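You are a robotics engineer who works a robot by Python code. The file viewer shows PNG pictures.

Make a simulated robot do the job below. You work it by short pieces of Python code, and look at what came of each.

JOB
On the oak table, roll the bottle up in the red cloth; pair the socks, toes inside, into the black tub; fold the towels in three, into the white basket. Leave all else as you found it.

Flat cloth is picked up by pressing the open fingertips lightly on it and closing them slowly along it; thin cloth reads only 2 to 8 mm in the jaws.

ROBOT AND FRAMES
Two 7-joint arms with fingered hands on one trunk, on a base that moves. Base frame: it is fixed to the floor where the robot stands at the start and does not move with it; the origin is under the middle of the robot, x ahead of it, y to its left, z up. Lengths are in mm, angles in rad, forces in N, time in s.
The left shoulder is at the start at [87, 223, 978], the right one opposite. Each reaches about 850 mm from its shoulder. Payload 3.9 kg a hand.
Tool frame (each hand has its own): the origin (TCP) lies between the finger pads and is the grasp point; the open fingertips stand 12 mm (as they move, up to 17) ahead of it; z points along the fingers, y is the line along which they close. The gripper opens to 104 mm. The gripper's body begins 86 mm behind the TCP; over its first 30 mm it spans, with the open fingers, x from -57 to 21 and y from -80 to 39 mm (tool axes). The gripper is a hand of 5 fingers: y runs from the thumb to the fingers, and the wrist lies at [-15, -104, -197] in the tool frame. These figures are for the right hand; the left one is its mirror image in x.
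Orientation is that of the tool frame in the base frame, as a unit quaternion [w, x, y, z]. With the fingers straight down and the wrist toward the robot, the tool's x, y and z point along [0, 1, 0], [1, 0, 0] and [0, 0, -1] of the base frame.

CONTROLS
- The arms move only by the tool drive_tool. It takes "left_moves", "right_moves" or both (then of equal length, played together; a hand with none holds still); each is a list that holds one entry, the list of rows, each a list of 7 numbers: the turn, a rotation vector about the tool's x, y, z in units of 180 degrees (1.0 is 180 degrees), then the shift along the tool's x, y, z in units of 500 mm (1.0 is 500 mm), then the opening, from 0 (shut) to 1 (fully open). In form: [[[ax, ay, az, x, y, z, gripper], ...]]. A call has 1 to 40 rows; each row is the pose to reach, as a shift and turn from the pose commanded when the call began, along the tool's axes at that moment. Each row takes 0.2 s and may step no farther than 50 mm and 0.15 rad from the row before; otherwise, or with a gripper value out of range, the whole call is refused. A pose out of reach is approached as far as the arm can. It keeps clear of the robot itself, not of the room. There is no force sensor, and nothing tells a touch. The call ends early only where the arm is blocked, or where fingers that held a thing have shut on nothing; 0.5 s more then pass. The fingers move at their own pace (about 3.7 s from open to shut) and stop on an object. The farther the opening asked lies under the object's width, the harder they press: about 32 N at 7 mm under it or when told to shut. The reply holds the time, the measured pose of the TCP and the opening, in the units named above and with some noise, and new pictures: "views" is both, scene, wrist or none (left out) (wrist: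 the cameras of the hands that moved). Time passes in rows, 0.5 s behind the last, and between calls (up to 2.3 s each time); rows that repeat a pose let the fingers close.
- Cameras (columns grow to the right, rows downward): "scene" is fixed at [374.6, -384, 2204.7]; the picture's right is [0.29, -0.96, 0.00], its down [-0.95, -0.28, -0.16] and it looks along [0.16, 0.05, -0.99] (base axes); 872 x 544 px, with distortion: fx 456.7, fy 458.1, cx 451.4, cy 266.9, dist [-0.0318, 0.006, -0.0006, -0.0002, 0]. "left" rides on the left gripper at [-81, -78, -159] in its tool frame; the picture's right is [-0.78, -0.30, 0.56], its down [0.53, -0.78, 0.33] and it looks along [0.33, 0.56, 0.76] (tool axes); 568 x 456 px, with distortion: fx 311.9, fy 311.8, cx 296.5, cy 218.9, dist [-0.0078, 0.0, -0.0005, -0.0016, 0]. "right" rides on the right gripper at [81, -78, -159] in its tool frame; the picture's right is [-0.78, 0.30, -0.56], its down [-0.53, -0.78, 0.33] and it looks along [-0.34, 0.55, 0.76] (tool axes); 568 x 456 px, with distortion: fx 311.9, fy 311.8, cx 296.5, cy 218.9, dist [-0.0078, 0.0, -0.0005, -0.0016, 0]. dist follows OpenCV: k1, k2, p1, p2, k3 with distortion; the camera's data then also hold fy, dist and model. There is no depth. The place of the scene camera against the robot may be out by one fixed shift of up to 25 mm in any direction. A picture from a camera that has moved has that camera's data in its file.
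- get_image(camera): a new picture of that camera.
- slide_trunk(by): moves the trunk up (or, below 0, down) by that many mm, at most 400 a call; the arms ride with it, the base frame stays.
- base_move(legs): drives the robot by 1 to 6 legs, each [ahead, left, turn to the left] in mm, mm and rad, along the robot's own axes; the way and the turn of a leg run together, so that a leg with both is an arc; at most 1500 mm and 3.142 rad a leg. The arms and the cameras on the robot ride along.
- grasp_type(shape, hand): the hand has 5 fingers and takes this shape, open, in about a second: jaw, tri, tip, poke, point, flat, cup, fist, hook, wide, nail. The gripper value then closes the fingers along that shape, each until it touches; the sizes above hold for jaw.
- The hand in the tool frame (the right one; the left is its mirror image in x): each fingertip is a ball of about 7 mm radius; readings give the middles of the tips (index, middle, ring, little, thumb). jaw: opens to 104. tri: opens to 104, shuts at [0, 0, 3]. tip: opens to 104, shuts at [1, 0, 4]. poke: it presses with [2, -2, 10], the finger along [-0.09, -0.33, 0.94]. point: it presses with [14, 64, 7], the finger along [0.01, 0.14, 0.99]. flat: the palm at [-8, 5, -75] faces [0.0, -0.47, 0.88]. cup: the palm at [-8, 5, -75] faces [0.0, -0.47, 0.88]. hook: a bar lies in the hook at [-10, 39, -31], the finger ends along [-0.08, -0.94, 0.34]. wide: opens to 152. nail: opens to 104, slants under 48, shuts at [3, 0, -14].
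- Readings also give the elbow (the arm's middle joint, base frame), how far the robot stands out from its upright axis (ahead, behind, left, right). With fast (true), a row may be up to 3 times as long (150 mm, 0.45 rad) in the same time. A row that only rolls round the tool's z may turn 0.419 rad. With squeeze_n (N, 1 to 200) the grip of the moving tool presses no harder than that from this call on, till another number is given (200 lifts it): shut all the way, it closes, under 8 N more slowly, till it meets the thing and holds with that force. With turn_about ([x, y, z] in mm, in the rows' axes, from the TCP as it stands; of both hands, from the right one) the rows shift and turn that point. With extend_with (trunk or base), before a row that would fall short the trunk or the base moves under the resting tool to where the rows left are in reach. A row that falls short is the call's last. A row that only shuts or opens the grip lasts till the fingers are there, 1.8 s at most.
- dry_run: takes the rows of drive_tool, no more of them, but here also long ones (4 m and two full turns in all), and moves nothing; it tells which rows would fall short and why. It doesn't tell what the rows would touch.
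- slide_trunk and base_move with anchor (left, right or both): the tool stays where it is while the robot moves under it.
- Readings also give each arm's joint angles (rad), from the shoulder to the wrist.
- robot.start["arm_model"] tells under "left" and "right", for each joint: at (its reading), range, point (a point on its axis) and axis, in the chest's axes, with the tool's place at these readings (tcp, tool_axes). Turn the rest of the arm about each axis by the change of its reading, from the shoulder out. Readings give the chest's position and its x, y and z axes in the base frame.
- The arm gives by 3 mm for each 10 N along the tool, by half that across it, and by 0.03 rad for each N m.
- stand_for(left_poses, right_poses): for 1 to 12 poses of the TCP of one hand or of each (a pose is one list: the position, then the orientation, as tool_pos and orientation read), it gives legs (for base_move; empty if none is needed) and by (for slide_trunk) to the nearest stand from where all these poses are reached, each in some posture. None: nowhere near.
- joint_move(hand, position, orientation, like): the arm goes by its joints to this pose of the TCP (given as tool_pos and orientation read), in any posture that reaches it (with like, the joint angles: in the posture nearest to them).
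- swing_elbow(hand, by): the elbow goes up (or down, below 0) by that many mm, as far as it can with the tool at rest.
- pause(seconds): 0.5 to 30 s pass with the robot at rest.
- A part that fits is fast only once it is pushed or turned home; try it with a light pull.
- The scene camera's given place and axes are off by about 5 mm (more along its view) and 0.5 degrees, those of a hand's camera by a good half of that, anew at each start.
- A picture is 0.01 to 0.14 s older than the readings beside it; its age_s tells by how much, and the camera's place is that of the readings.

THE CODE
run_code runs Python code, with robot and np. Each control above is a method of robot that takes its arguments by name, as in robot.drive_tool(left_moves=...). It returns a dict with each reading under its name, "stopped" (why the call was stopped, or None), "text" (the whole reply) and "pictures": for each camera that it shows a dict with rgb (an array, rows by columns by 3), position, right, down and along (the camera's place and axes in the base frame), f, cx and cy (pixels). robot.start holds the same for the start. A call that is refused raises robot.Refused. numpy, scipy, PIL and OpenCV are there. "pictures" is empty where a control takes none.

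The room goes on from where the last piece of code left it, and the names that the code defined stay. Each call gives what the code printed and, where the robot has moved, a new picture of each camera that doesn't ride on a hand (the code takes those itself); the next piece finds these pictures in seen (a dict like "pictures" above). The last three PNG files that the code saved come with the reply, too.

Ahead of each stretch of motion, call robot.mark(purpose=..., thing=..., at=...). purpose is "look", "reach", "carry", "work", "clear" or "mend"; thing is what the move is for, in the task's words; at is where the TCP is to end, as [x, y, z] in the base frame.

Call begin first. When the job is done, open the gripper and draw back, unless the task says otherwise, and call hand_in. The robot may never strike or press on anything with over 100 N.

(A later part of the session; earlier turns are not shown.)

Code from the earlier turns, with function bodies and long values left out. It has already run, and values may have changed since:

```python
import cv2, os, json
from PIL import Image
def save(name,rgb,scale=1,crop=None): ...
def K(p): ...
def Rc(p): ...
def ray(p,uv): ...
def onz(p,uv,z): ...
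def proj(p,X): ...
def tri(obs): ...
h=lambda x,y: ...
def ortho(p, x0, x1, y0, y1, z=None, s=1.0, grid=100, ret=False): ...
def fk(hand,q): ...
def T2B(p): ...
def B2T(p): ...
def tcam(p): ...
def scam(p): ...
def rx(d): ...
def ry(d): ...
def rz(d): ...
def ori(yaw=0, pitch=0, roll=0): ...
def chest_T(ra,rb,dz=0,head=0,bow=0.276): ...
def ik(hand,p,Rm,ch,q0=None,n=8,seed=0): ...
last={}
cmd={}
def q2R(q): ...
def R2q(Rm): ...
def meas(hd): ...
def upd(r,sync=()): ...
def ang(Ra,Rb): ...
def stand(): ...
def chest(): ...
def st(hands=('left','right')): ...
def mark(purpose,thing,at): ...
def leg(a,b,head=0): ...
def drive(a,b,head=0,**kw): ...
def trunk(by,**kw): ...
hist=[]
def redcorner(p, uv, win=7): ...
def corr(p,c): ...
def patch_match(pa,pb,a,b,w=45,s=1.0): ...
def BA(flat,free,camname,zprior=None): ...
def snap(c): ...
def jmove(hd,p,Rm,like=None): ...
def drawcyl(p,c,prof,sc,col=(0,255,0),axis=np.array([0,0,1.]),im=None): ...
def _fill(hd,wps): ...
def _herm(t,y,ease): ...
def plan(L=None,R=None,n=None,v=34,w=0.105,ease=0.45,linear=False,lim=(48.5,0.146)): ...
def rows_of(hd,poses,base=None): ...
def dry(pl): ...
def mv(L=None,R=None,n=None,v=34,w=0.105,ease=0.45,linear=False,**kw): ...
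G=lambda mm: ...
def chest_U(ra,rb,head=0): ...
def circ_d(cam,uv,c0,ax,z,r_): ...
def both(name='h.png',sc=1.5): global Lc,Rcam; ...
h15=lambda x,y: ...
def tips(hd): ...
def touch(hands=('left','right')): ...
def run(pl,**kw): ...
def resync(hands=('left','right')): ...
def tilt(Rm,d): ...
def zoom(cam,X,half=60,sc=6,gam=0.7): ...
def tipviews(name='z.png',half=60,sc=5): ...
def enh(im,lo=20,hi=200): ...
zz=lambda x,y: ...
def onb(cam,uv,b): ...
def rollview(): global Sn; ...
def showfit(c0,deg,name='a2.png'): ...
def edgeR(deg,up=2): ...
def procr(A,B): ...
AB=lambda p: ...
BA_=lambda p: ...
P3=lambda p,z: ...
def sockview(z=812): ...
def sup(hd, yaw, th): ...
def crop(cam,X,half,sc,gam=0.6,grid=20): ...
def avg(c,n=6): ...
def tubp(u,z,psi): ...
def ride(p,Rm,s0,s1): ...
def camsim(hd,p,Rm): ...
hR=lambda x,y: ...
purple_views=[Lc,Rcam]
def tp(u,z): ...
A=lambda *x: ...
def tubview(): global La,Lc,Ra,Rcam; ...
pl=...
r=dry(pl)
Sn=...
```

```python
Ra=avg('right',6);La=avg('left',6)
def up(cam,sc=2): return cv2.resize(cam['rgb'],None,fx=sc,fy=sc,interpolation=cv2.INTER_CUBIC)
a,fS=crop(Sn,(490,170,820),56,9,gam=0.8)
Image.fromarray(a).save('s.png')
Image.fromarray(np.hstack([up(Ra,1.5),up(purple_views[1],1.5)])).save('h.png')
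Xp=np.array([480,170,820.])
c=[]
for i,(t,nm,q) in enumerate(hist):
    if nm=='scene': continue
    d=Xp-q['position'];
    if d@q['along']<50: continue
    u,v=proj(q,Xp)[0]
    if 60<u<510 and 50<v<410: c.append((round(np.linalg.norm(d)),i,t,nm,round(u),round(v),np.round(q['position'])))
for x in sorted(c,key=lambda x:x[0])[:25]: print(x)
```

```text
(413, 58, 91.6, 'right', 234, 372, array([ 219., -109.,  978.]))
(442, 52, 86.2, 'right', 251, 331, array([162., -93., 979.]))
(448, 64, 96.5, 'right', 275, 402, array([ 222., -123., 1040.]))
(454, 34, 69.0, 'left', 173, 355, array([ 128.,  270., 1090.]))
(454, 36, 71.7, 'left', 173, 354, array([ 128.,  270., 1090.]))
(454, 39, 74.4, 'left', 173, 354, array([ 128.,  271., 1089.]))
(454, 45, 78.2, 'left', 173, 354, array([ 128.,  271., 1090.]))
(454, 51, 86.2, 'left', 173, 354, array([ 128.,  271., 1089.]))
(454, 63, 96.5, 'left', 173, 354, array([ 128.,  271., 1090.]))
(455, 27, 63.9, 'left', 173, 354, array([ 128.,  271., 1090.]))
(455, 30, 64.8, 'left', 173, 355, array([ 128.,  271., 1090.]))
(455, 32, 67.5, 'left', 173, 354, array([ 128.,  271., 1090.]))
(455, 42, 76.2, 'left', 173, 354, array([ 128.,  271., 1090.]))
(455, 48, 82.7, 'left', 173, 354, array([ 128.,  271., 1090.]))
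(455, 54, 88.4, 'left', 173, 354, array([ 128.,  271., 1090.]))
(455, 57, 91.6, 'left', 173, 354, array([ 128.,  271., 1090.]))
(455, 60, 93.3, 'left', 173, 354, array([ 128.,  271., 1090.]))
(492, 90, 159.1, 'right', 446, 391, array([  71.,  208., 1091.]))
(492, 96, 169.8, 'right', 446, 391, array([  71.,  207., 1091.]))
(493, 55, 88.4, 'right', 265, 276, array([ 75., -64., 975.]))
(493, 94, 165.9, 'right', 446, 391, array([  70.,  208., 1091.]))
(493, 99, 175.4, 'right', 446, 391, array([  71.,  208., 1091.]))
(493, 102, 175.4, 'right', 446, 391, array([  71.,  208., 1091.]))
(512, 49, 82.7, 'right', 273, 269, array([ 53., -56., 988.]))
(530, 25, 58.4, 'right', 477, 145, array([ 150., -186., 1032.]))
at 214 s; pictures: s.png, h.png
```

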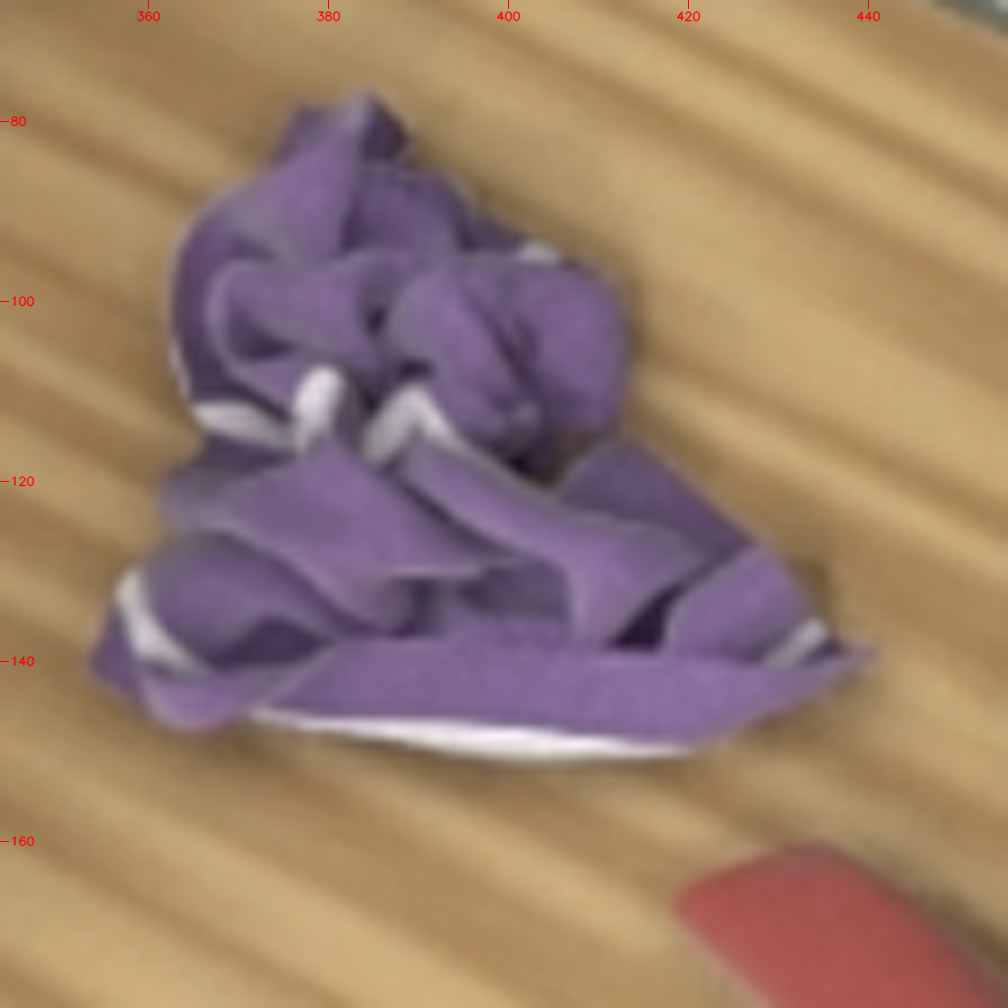

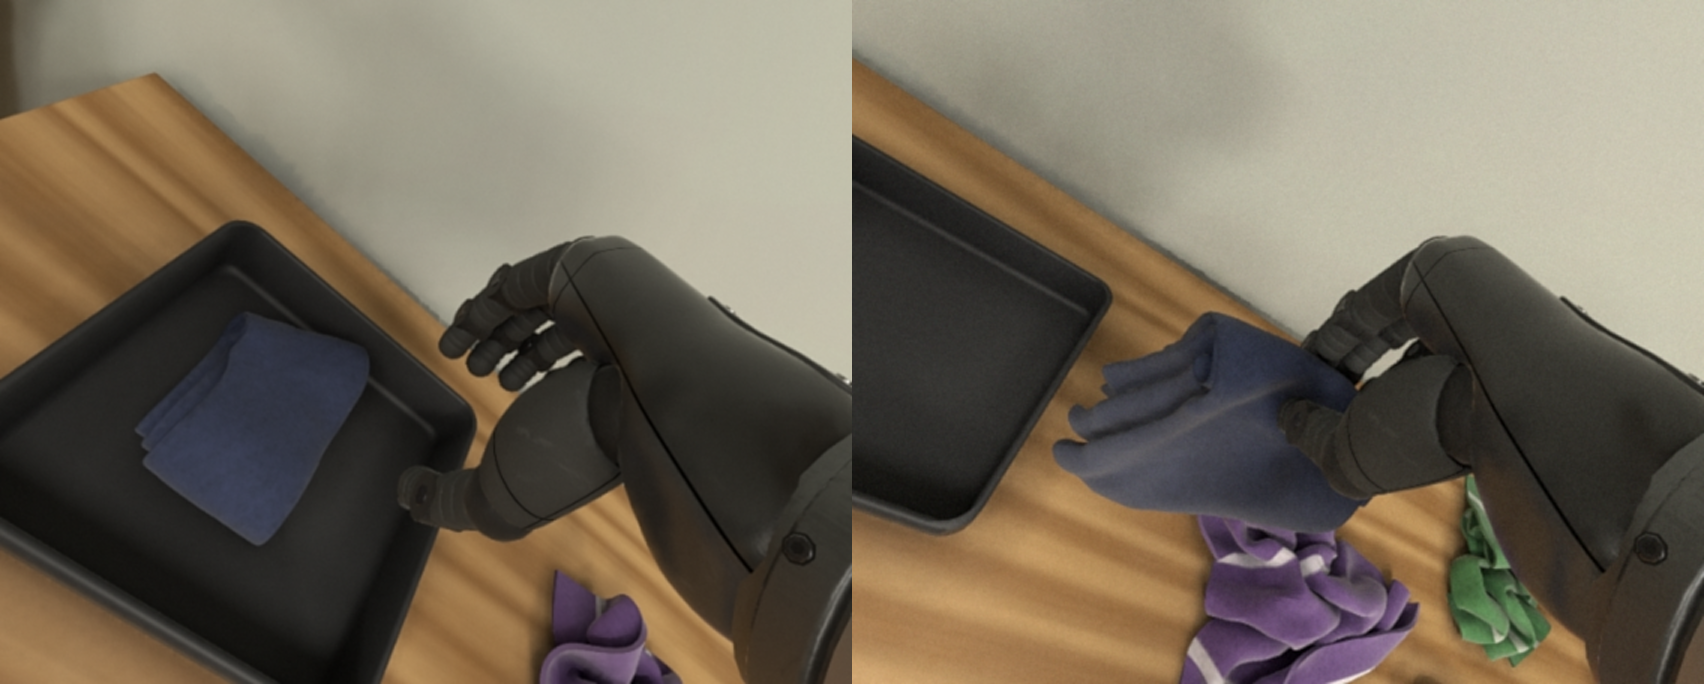

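```python
def mean_hist(idx):
    q=dict(hist[idx[0]][2]);q['rgb']=np.mean([hist[i][2]['rgb'].astype(np.float32) for i in idx],0).round().astype(np.uint8);return q
V1=mean_hist([34,36,39,45,51,63,27,30,32,42,48,54,57,60]);V2=hist[52][2];V3=purple_views[1];V4=hist[25][2]
a1,f1=crop(V1,Xp,110,4,gam=0.8);a2,f2=crop(V2,Xp,110,4,gam=0.8);a3,f3=crop(V3,Xp,110,4,gam=0.8);a4,f4=crop(V4,Xp,110,4,gam=0.8)
Image.fromarray(np.hstack([a1,a2])).save('z.png');Image.fromarray(np.hstack([a3,a4])).save('o.png')
```

```text
at 214 s; pictures: z.png, o.png
```

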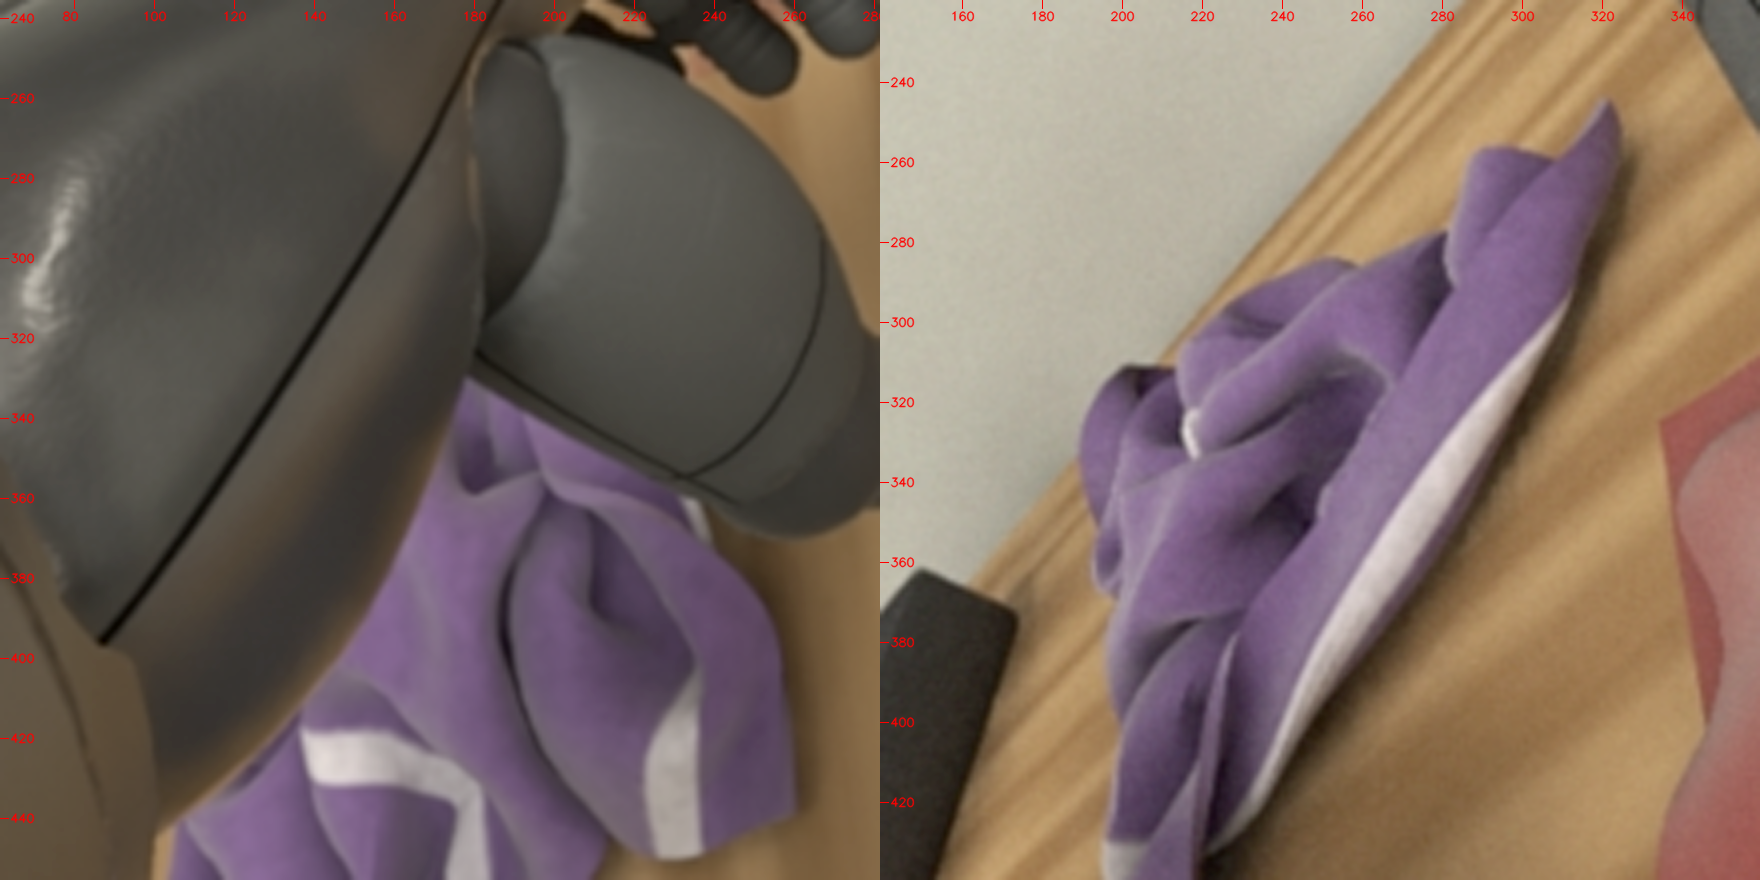

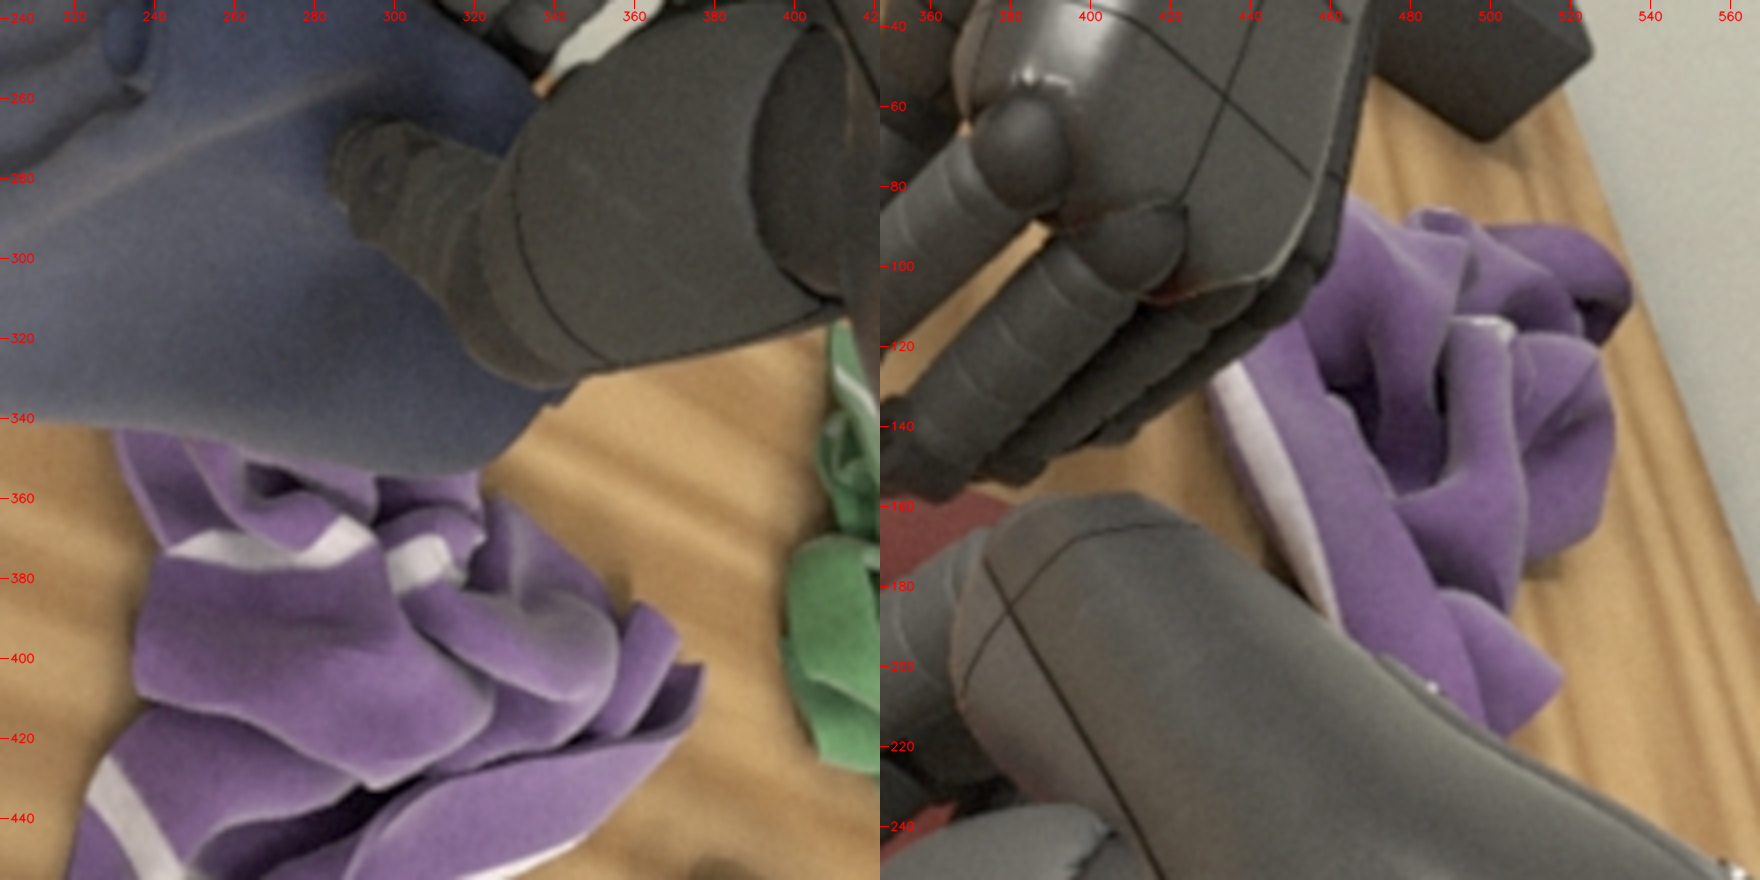

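```python
mark('reach','purple towel',(470,20,940))
drive(-195,230,0);print(stand(),meas('right')[0],meas('left')[0])
pl=plan(L=[(A(345,300,925),ori(-10,0,0),G(52))],R=[(A(465,15,935),ori(25,0,0),G(40))],v=26)
r=dry(pl)
if 'every row' in r['text']:
    run(pl)
Sn=avg('scene');Lc=avg('left',5);Rcam=avg('right',5)
Image.fromarray(np.hstack([up(Lc,1.6),up(Rcam,1.6)])).save('h.png')
```

```text
(np.float64(-196.28640394669358), np.float64(222.78792959307512), -0.0030000000000000027) [467.7   1.4 985.3] [ 276.7  417.6 1009.2]
10 rows; dry: every row is in reach
left fingertips at the last pose, as now bent (base frame): [[925.0, 115.0, 921.0], [931.0, 131.0, 922.0], [938.0, 146.0, 926.0], [941.0, 160.0, 939.0], [844.0, 152.0, 922.0]]
right fingertips at the last pose, as now bent (base frame): [[980.0, -153.0, 931.0], [985.0, -169.0, 930.0], [989.0, -186.0, 934.0], [995.0, -200.0, 946.0], [919.0, -175.0, 931.0]]
at 220 s; pictures: scene, h.png
```

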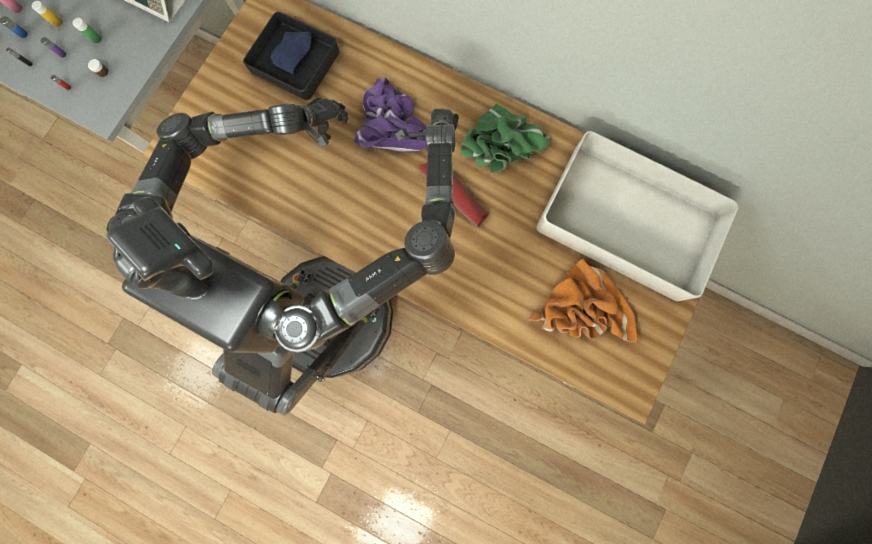

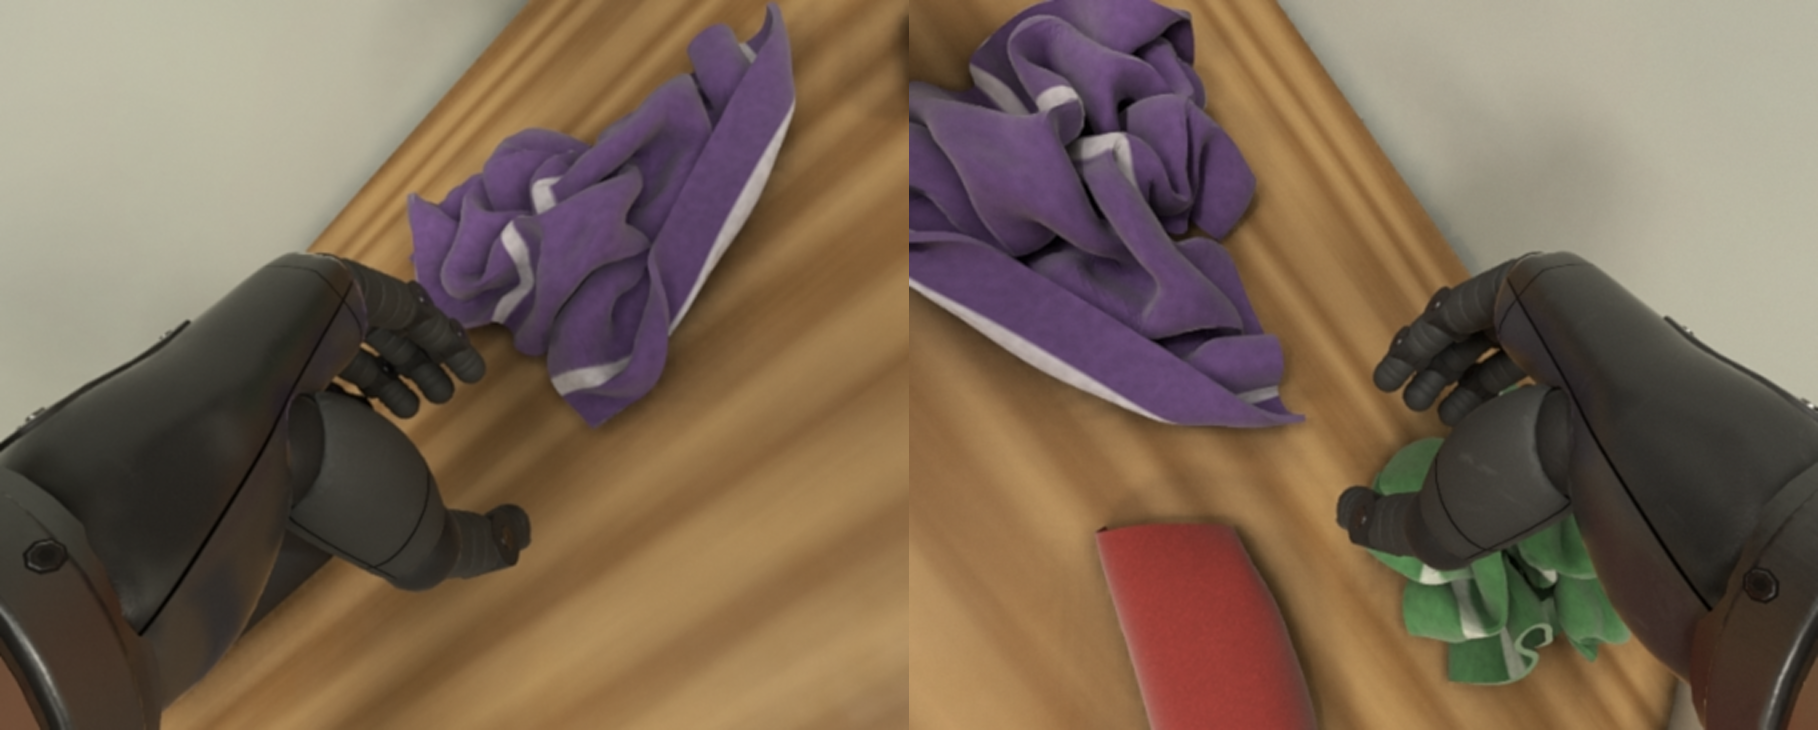

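```python
XR=A(490,55,820);XL=A(380,255,810)
a1,f1=crop(Lc,XR,55,8,gam=0.75);a2,f2=crop(Rcam,XR,55,8,gam=0.75)
Image.fromarray(np.hstack([a1,a2])).save('z.png')
a3,f3=crop(Lc,XL,55,8,gam=0.75);a4,f4=crop(V1,XL,55,8,gam=0.75)
Image.fromarray(np.hstack([a3,a4])).save('o.png')
Image.fromarray(np.hstack([ortho(x,320,640,0,340,z=815,s=1.8,grid=50) for x in (Lc,Rcam,Sn)])).save('s.png')
```

```text
at 220 s; pictures: z.png, o.png, s.png
```

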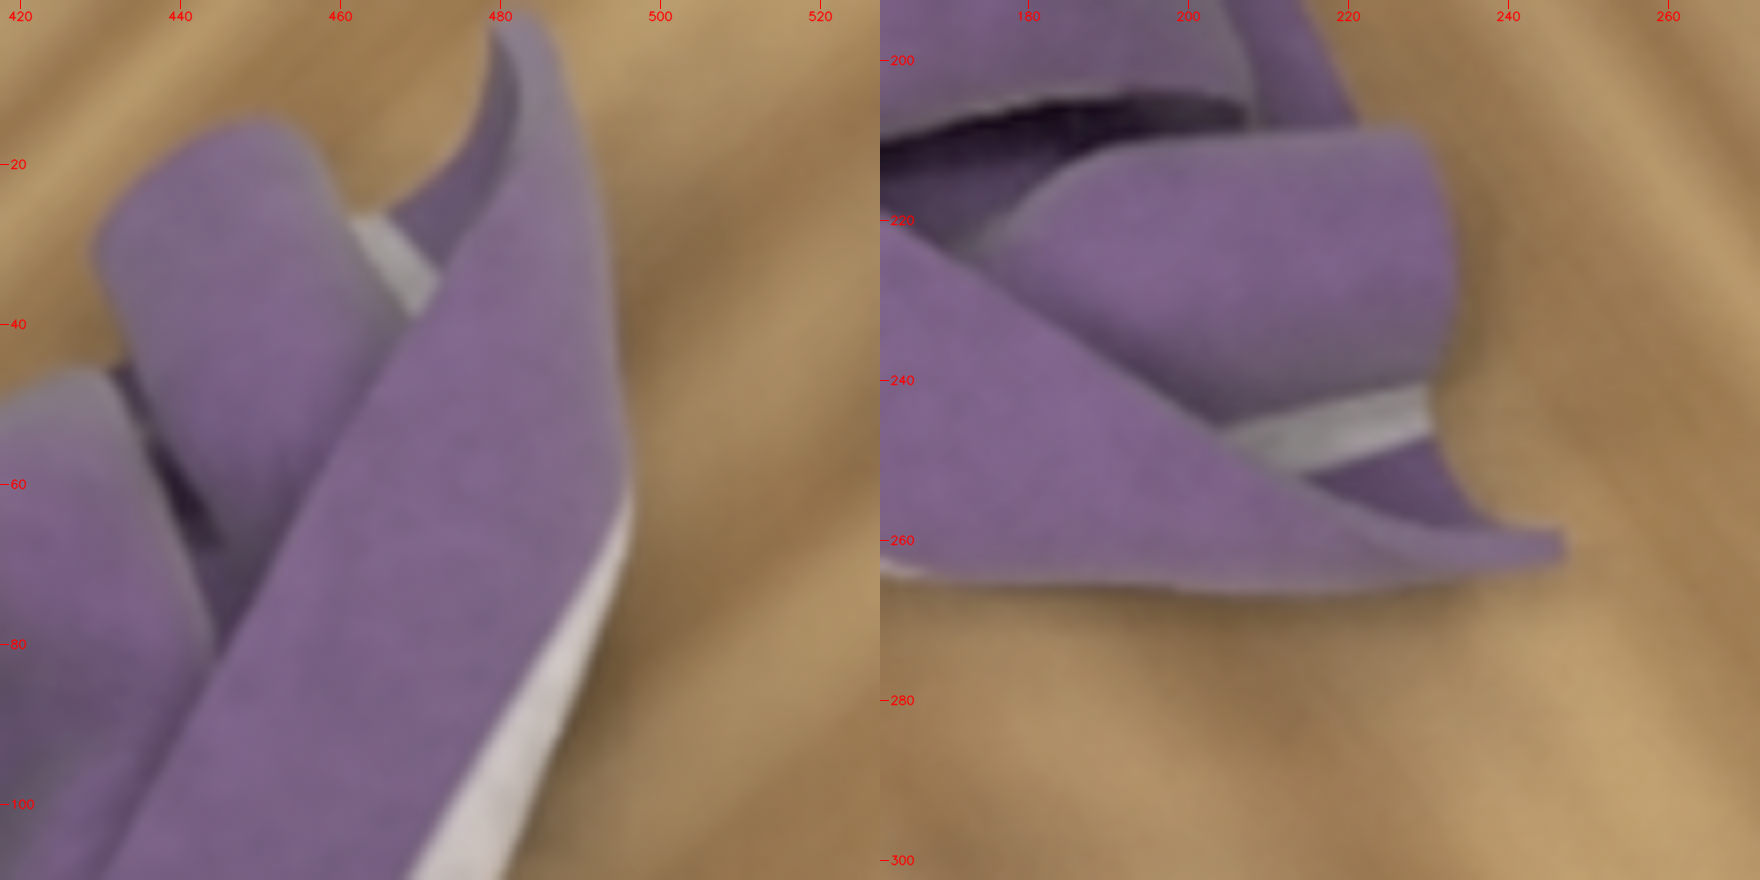

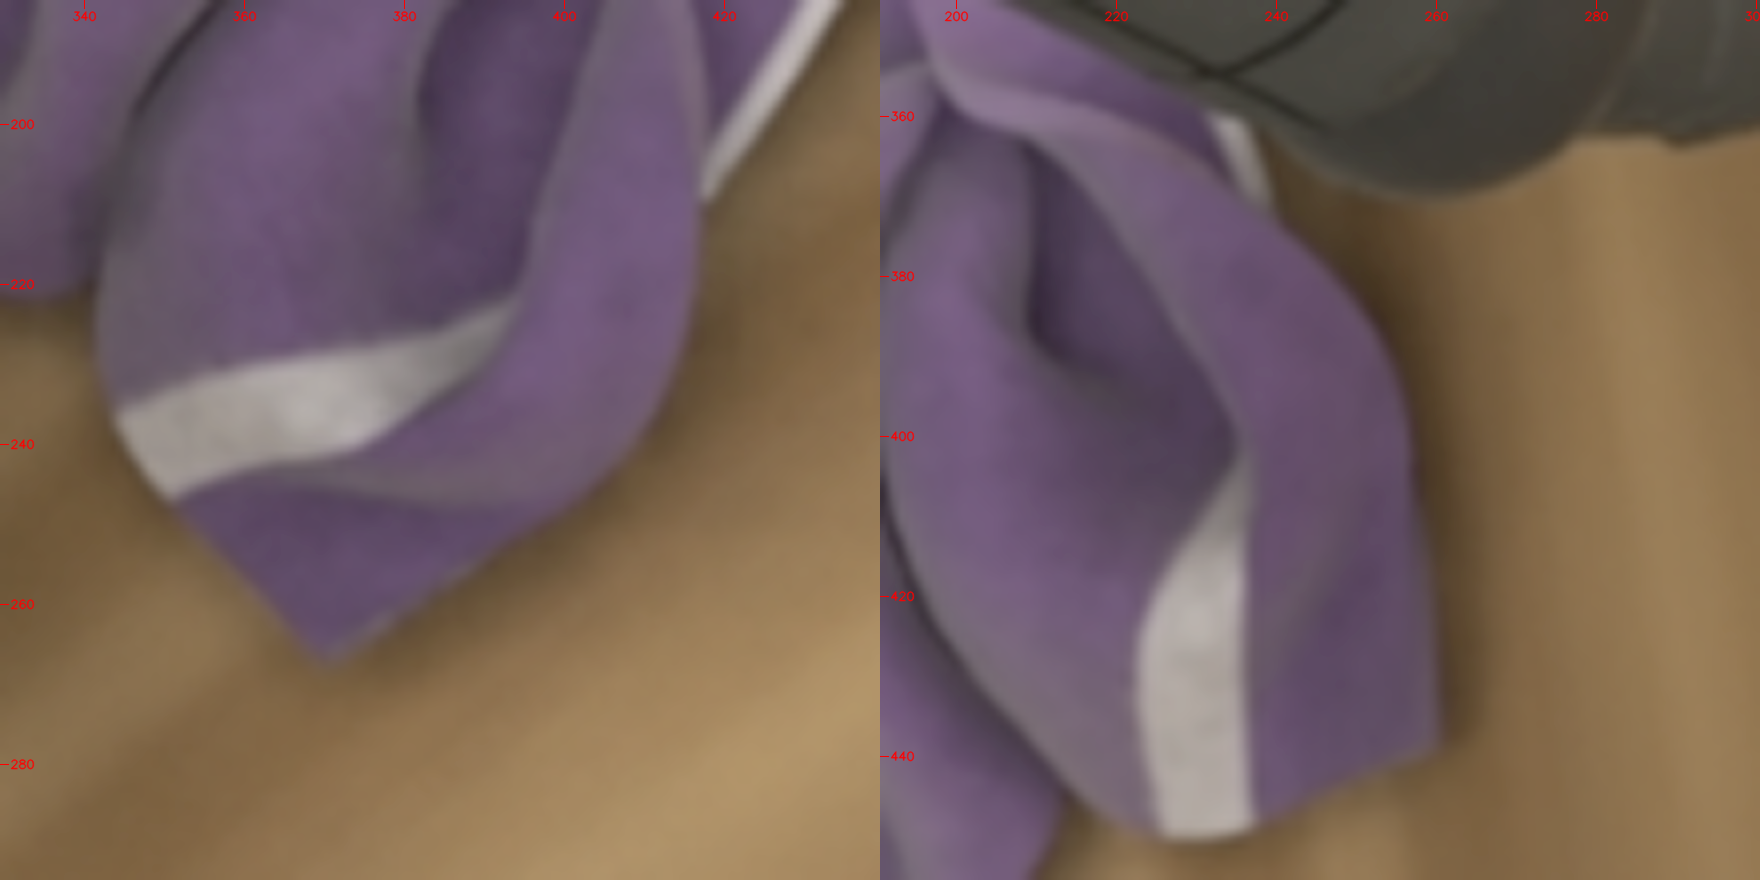

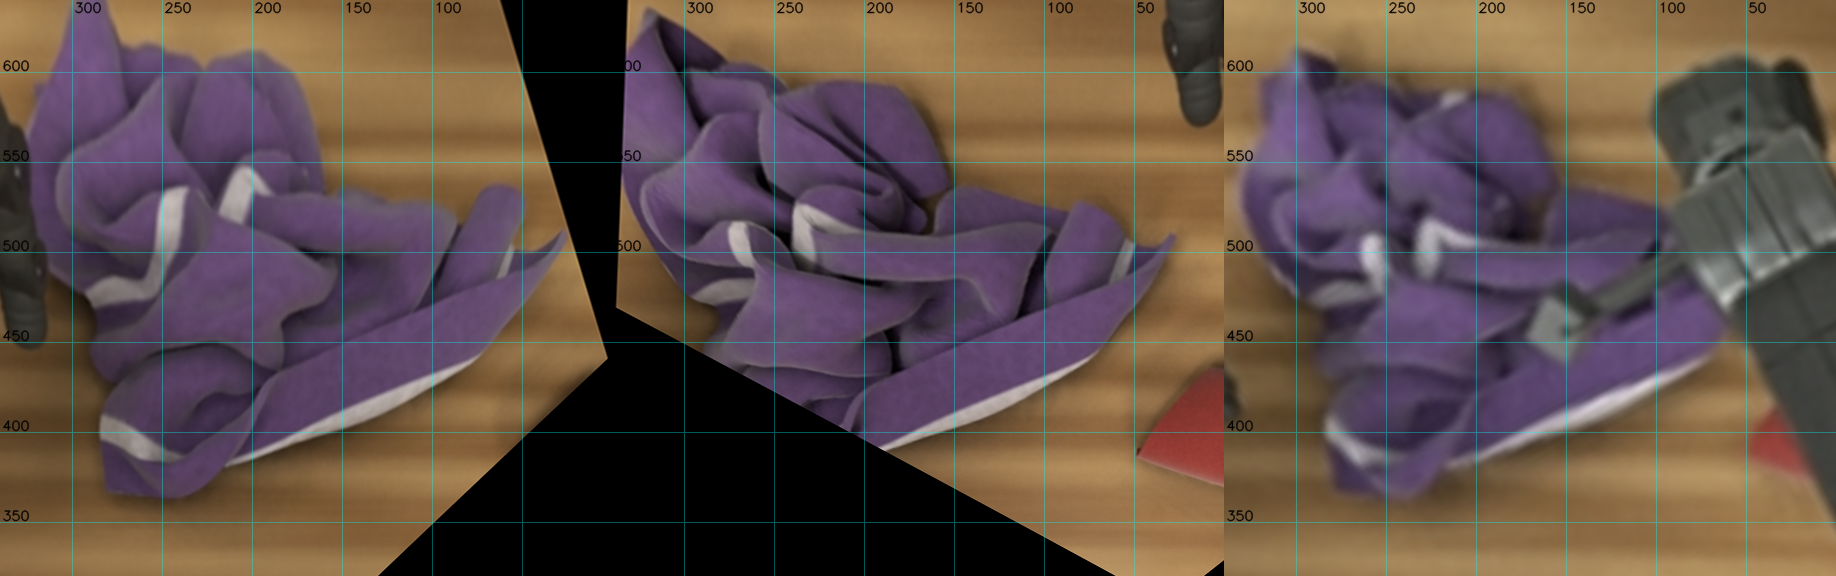

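```python
def T2(nm,*obs):
    X,e=tri(list(obs));print(nm,X,e);return X
T2('R tip',(Lc,f1(515,12)),(Rcam,f2(685,545)))
T2('R stripe a',(Lc,f1(385,215)),(Rcam,f2(552,432)))
T2('R stripe b',(Lc,f1(352,218)),(Rcam,f2(548,385)))
T2('R bump',(Lc,f1(280,120)),(Rcam,f2(575,260)))
T2('R outer stripe end',(Lc,f1(632,490)),(Rcam,f2(40,577)))
T2('L tip',(Lc,f3(328,660)),(V1,f4(562,742)))
T2('L stripe a',(Lc,f3(172,500)),(V1,f4(375,822)))
T2('L stripe b',(Lc,f3(115,415)),(V1,f4(280,835)))
T2('L edge',(Lc,f3(560,500)),(V1,f4(533,470)))
def edge3d(cA,ptsA,cB,polyB):
    # for points on an edge in A, find depth where they fall on polyline in B
    out=[];polyB=np.array(polyB,float)
    for uv in ptsA:
        best=None
        for z in np.arange(798,900,0.5):
            X=onz(cA,uv,z);w=proj(cB,X)[0]
            d=min(np.linalg.norm(w-(a+np.clip((w-a)@(b-a)/((b-a)@(b-a)),0,1)*(b-a))) for a,b in zip(polyB[:-1],polyB[1:]))
            if best is None or d<best[0]: best=(d,X)
        out.append(best[1]);print(np.round(best[1],0),round(best[0],1))
    return out
print('flap top edge');edge3d(Rcam,[f2(*p) for p in [(560,527),(420,478),(330,425),(170,325),(20,232)]],Lc,[f1(*p) for p in [(495,30),(520,90),(500,185),(440,280),(330,455),(220,655),(105,875)]]);
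print('flap low edge');edge3d(Rcam,[f2(*p) for p in [(560,583),(420,597),(250,588)]],Lc,[f1(*p) for p in [(545,20),(590,160),(615,340),(635,490),(580,670),(505,875)]]);
print('L ridge');edge3d(Lc,[f3(*p) for p in [(400,430),(500,345),(545,200),(590,50)]],V1,[f4(*p) for p in [(372,822),(365,640),(372,450),(330,370),(240,225),(150,140),(75,105)]]);
print('L outer edge');edge3d(Lc,[f3(*p) for p in [(450,580),(630,450),(690,330),(700,200)]],V1,[f4(*p) for p in [(562,742),(550,590),(530,430),(495,330),(420,240),(330,160),(200,105)]]);
```

```text
R tip [507.8  28.4 818.4] [0.2, 0.2]
R stripe a [508.5  49.3 807.2] [0.1, 0.1]
R stripe b [509.   54.1 811.4] [0.8, 0.8]
R bump [506.7  63.5 836.9] [2.0, 2.0]
R outer stripe end [446.8  69.9 810.6] [0.0, 0.0]
L tip [370.2 280.7 806.6] [1.4, 1.4]
L stripe a [396.7 283.6 811.9] [1.2, 1.2]
L stripe b [408.6 282.3 816.2] [1.2, 1.2]
L edge [368.4 249.9 805.8] [0.4, 0.4]
flap top edge
[494.  40. 822.] 0.1
[483.  54. 823.] 0.0
[476.  65. 828.] 0.0
[466.  83. 835.] 0.0
[457.  99. 840.] 0.0
flap low edge
[493.  34. 816.] 0.0
[480.  43. 811.] 0.1
[464.  56. 812.] 0.0
L ridge
[377. 256. 828.] 0.0
[379. 242. 824.] 0.0
[392. 228. 820.] 0.1
[404. 212. 817.] 0.0
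L outer edge
[370. 265. 805.] 0.1
[366. 240. 811.] 0.1
[370. 226. 816.] 0.1
[384. 215. 810.] 0.0
at 220 s; pictures: none, as the robot has not moved
```

```python
gl,gr=A(377,259,811),A(489,37.5,811.5)
RL,RR=tilt(ori(-4),-1.8),tilt(ori(38),-1.8)
pl=plan(L=[(gl+[0,0,45],RL,G(38)),(gl,RL,G(38))],R=[(gr+[0,0,48],RR,G(29)),(gr,RR,G(29))],n=[4,5])
r=dry(pl)
if 'every row' in r['text']:
    mark('reach','purple towel',gr)
    t0={h:tips(h) for h in ('left','right')}
    run(pl)
    touch()
    both();tipviews(half=70,sc=5)
```

```text
9 rows; dry: every row is in reach
left fingertips at the last pose, as now bent (base frame): [[940.0, 76.0, 809.0], [945.0, 92.0, 809.0], [950.0, 108.0, 813.0], [955.0, 122.0, 825.0], [878.0, 98.0, 807.0]]
right fingertips at the last pose, as now bent (base frame): [[1000.0, -131.0, 808.0], [1009.0, -146.0, 808.0], [1017.0, -161.0, 812.0], [1025.0, -174.0, 824.0], [953.0, -162.0, 807.0]]
left cmd z 811.0 dp [ 0.  -0.3  3.1] drot [-0.003  0.002  0.003] w 37.1 dtips z [ 0.5 -2.2 -0.2  0.4 -1. ] y [-6.9 -7.4 -6.4 -6.9  5.6]
right cmd z 811.5 dp [0.8 0.1 2.2] drot [-0.008  0.005 -0.002] w 29.9 dtips z [ 0.4 -0.1  0.7 -0.5 -0.4] y [-6.2 -5.5 -4.5 -6.5  6.6]
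at 222 s; pictures: scene, h.png, z.png
```

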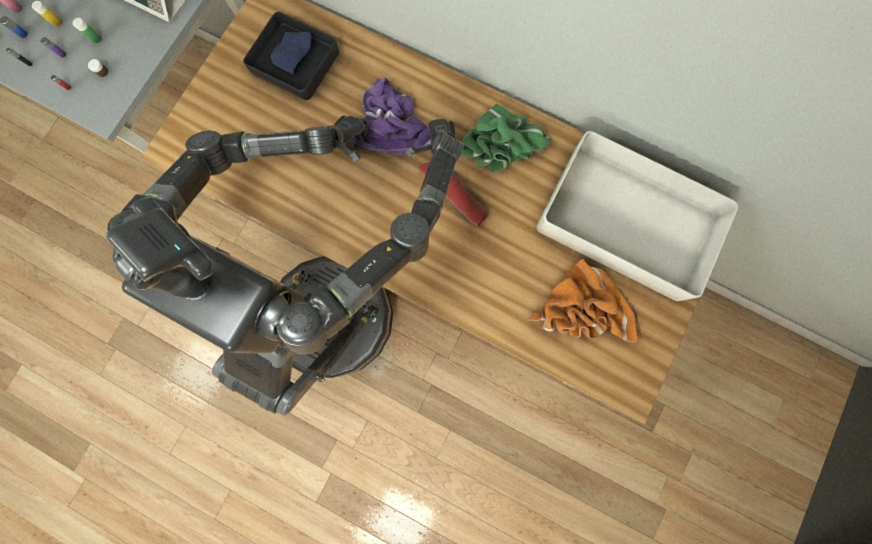

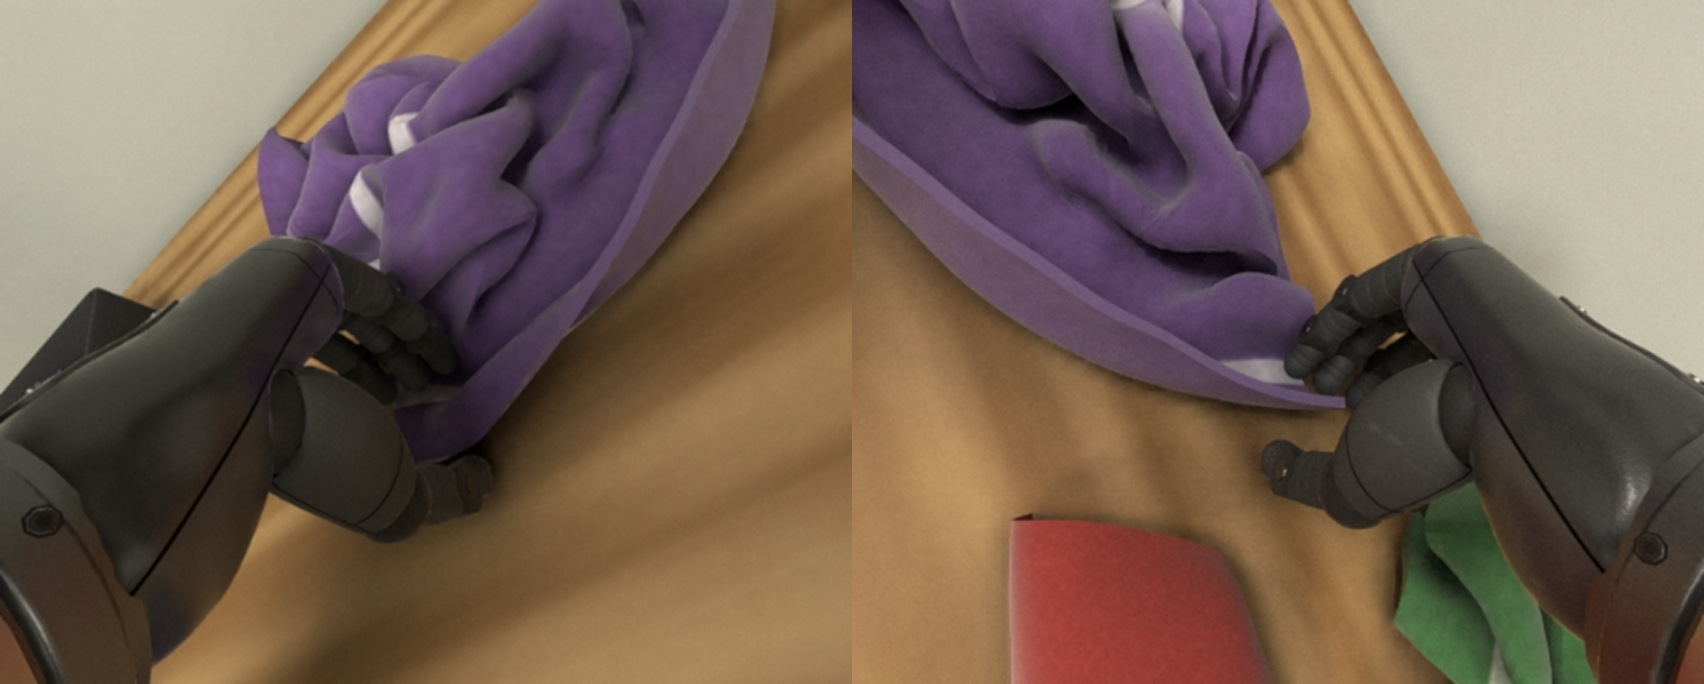

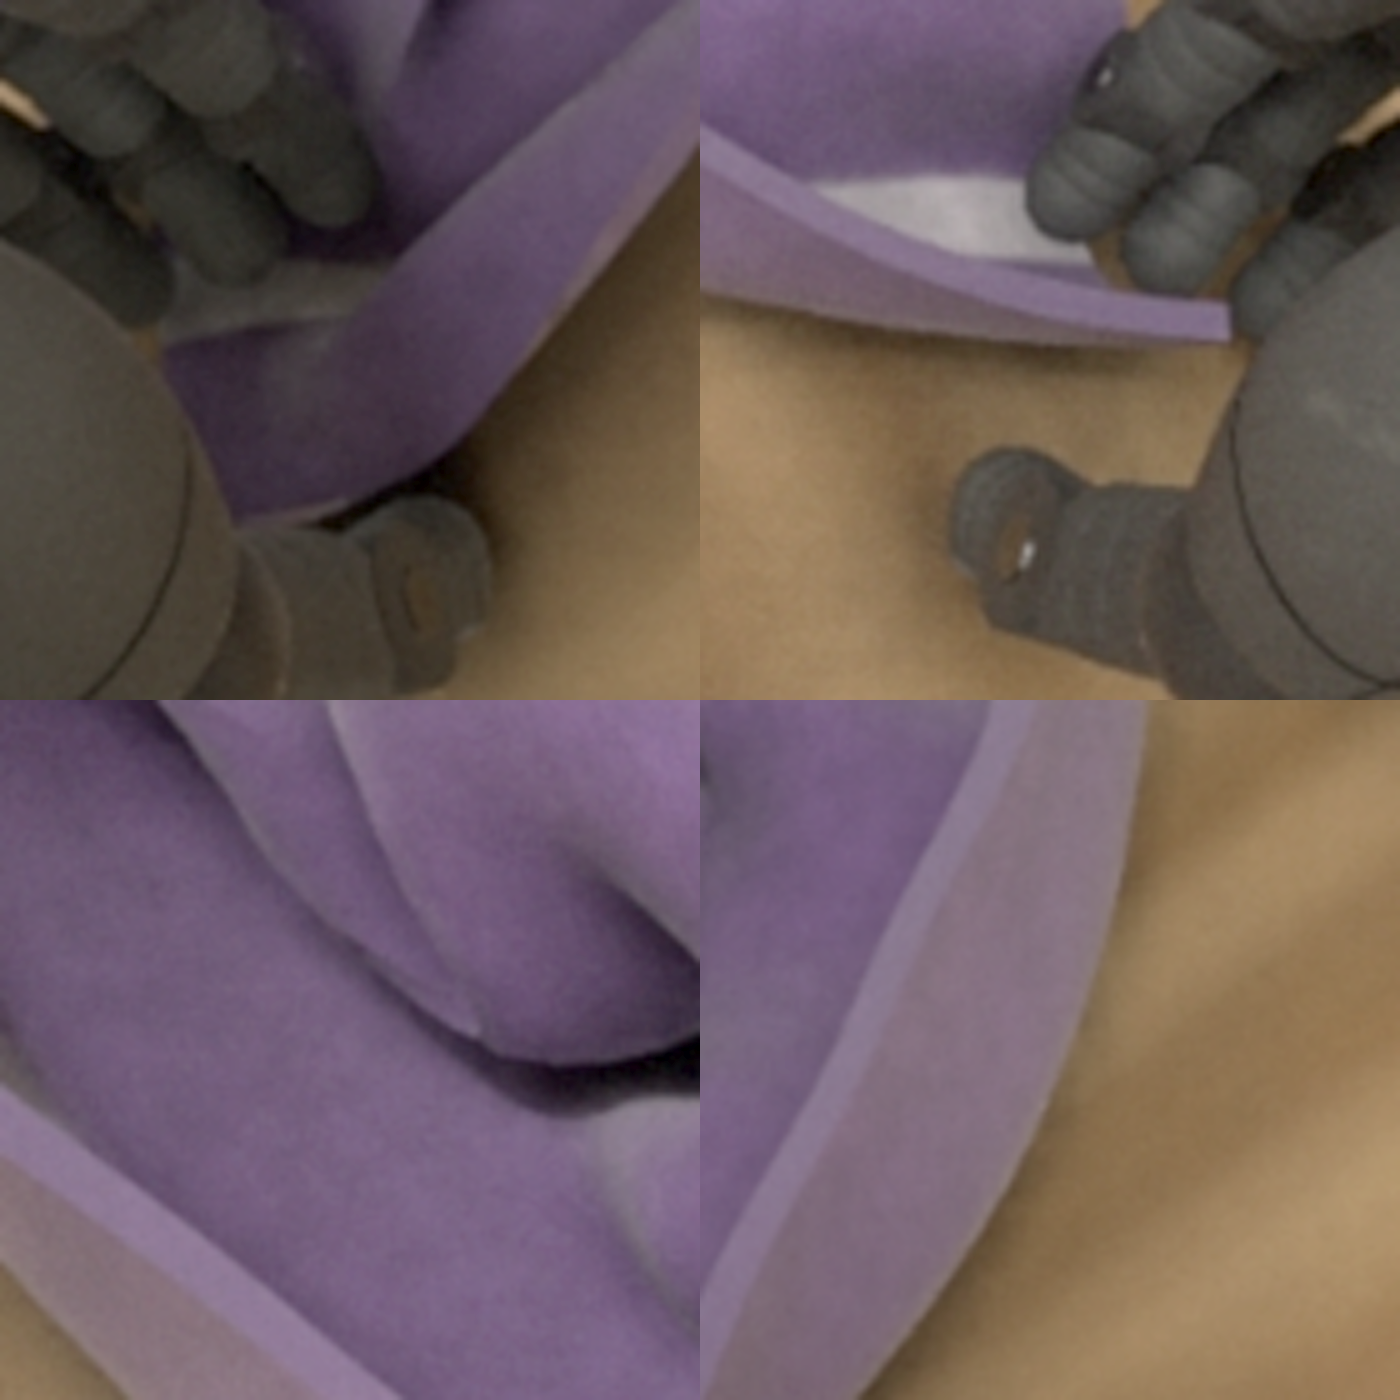

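```python
mark('work','purple towel',gr)
mv(L=[(gl+[0,0,1],None,G(3)),(None,None,0)],R=[(gr+[0,0,0.5],None,G(3)),(None,None,0)],n=[9,1],linear=True)
print(last['left_gripper_width'],last['right_gripper_width'])
both();Image.fromarray(np.hstack([zoom(Lc,gl,70,5),zoom(Rcam,gr,70,5)])).save('z.png')
```

```text
9.9 1.9
at 226 s; pictures: scene, h.png, z.png
```

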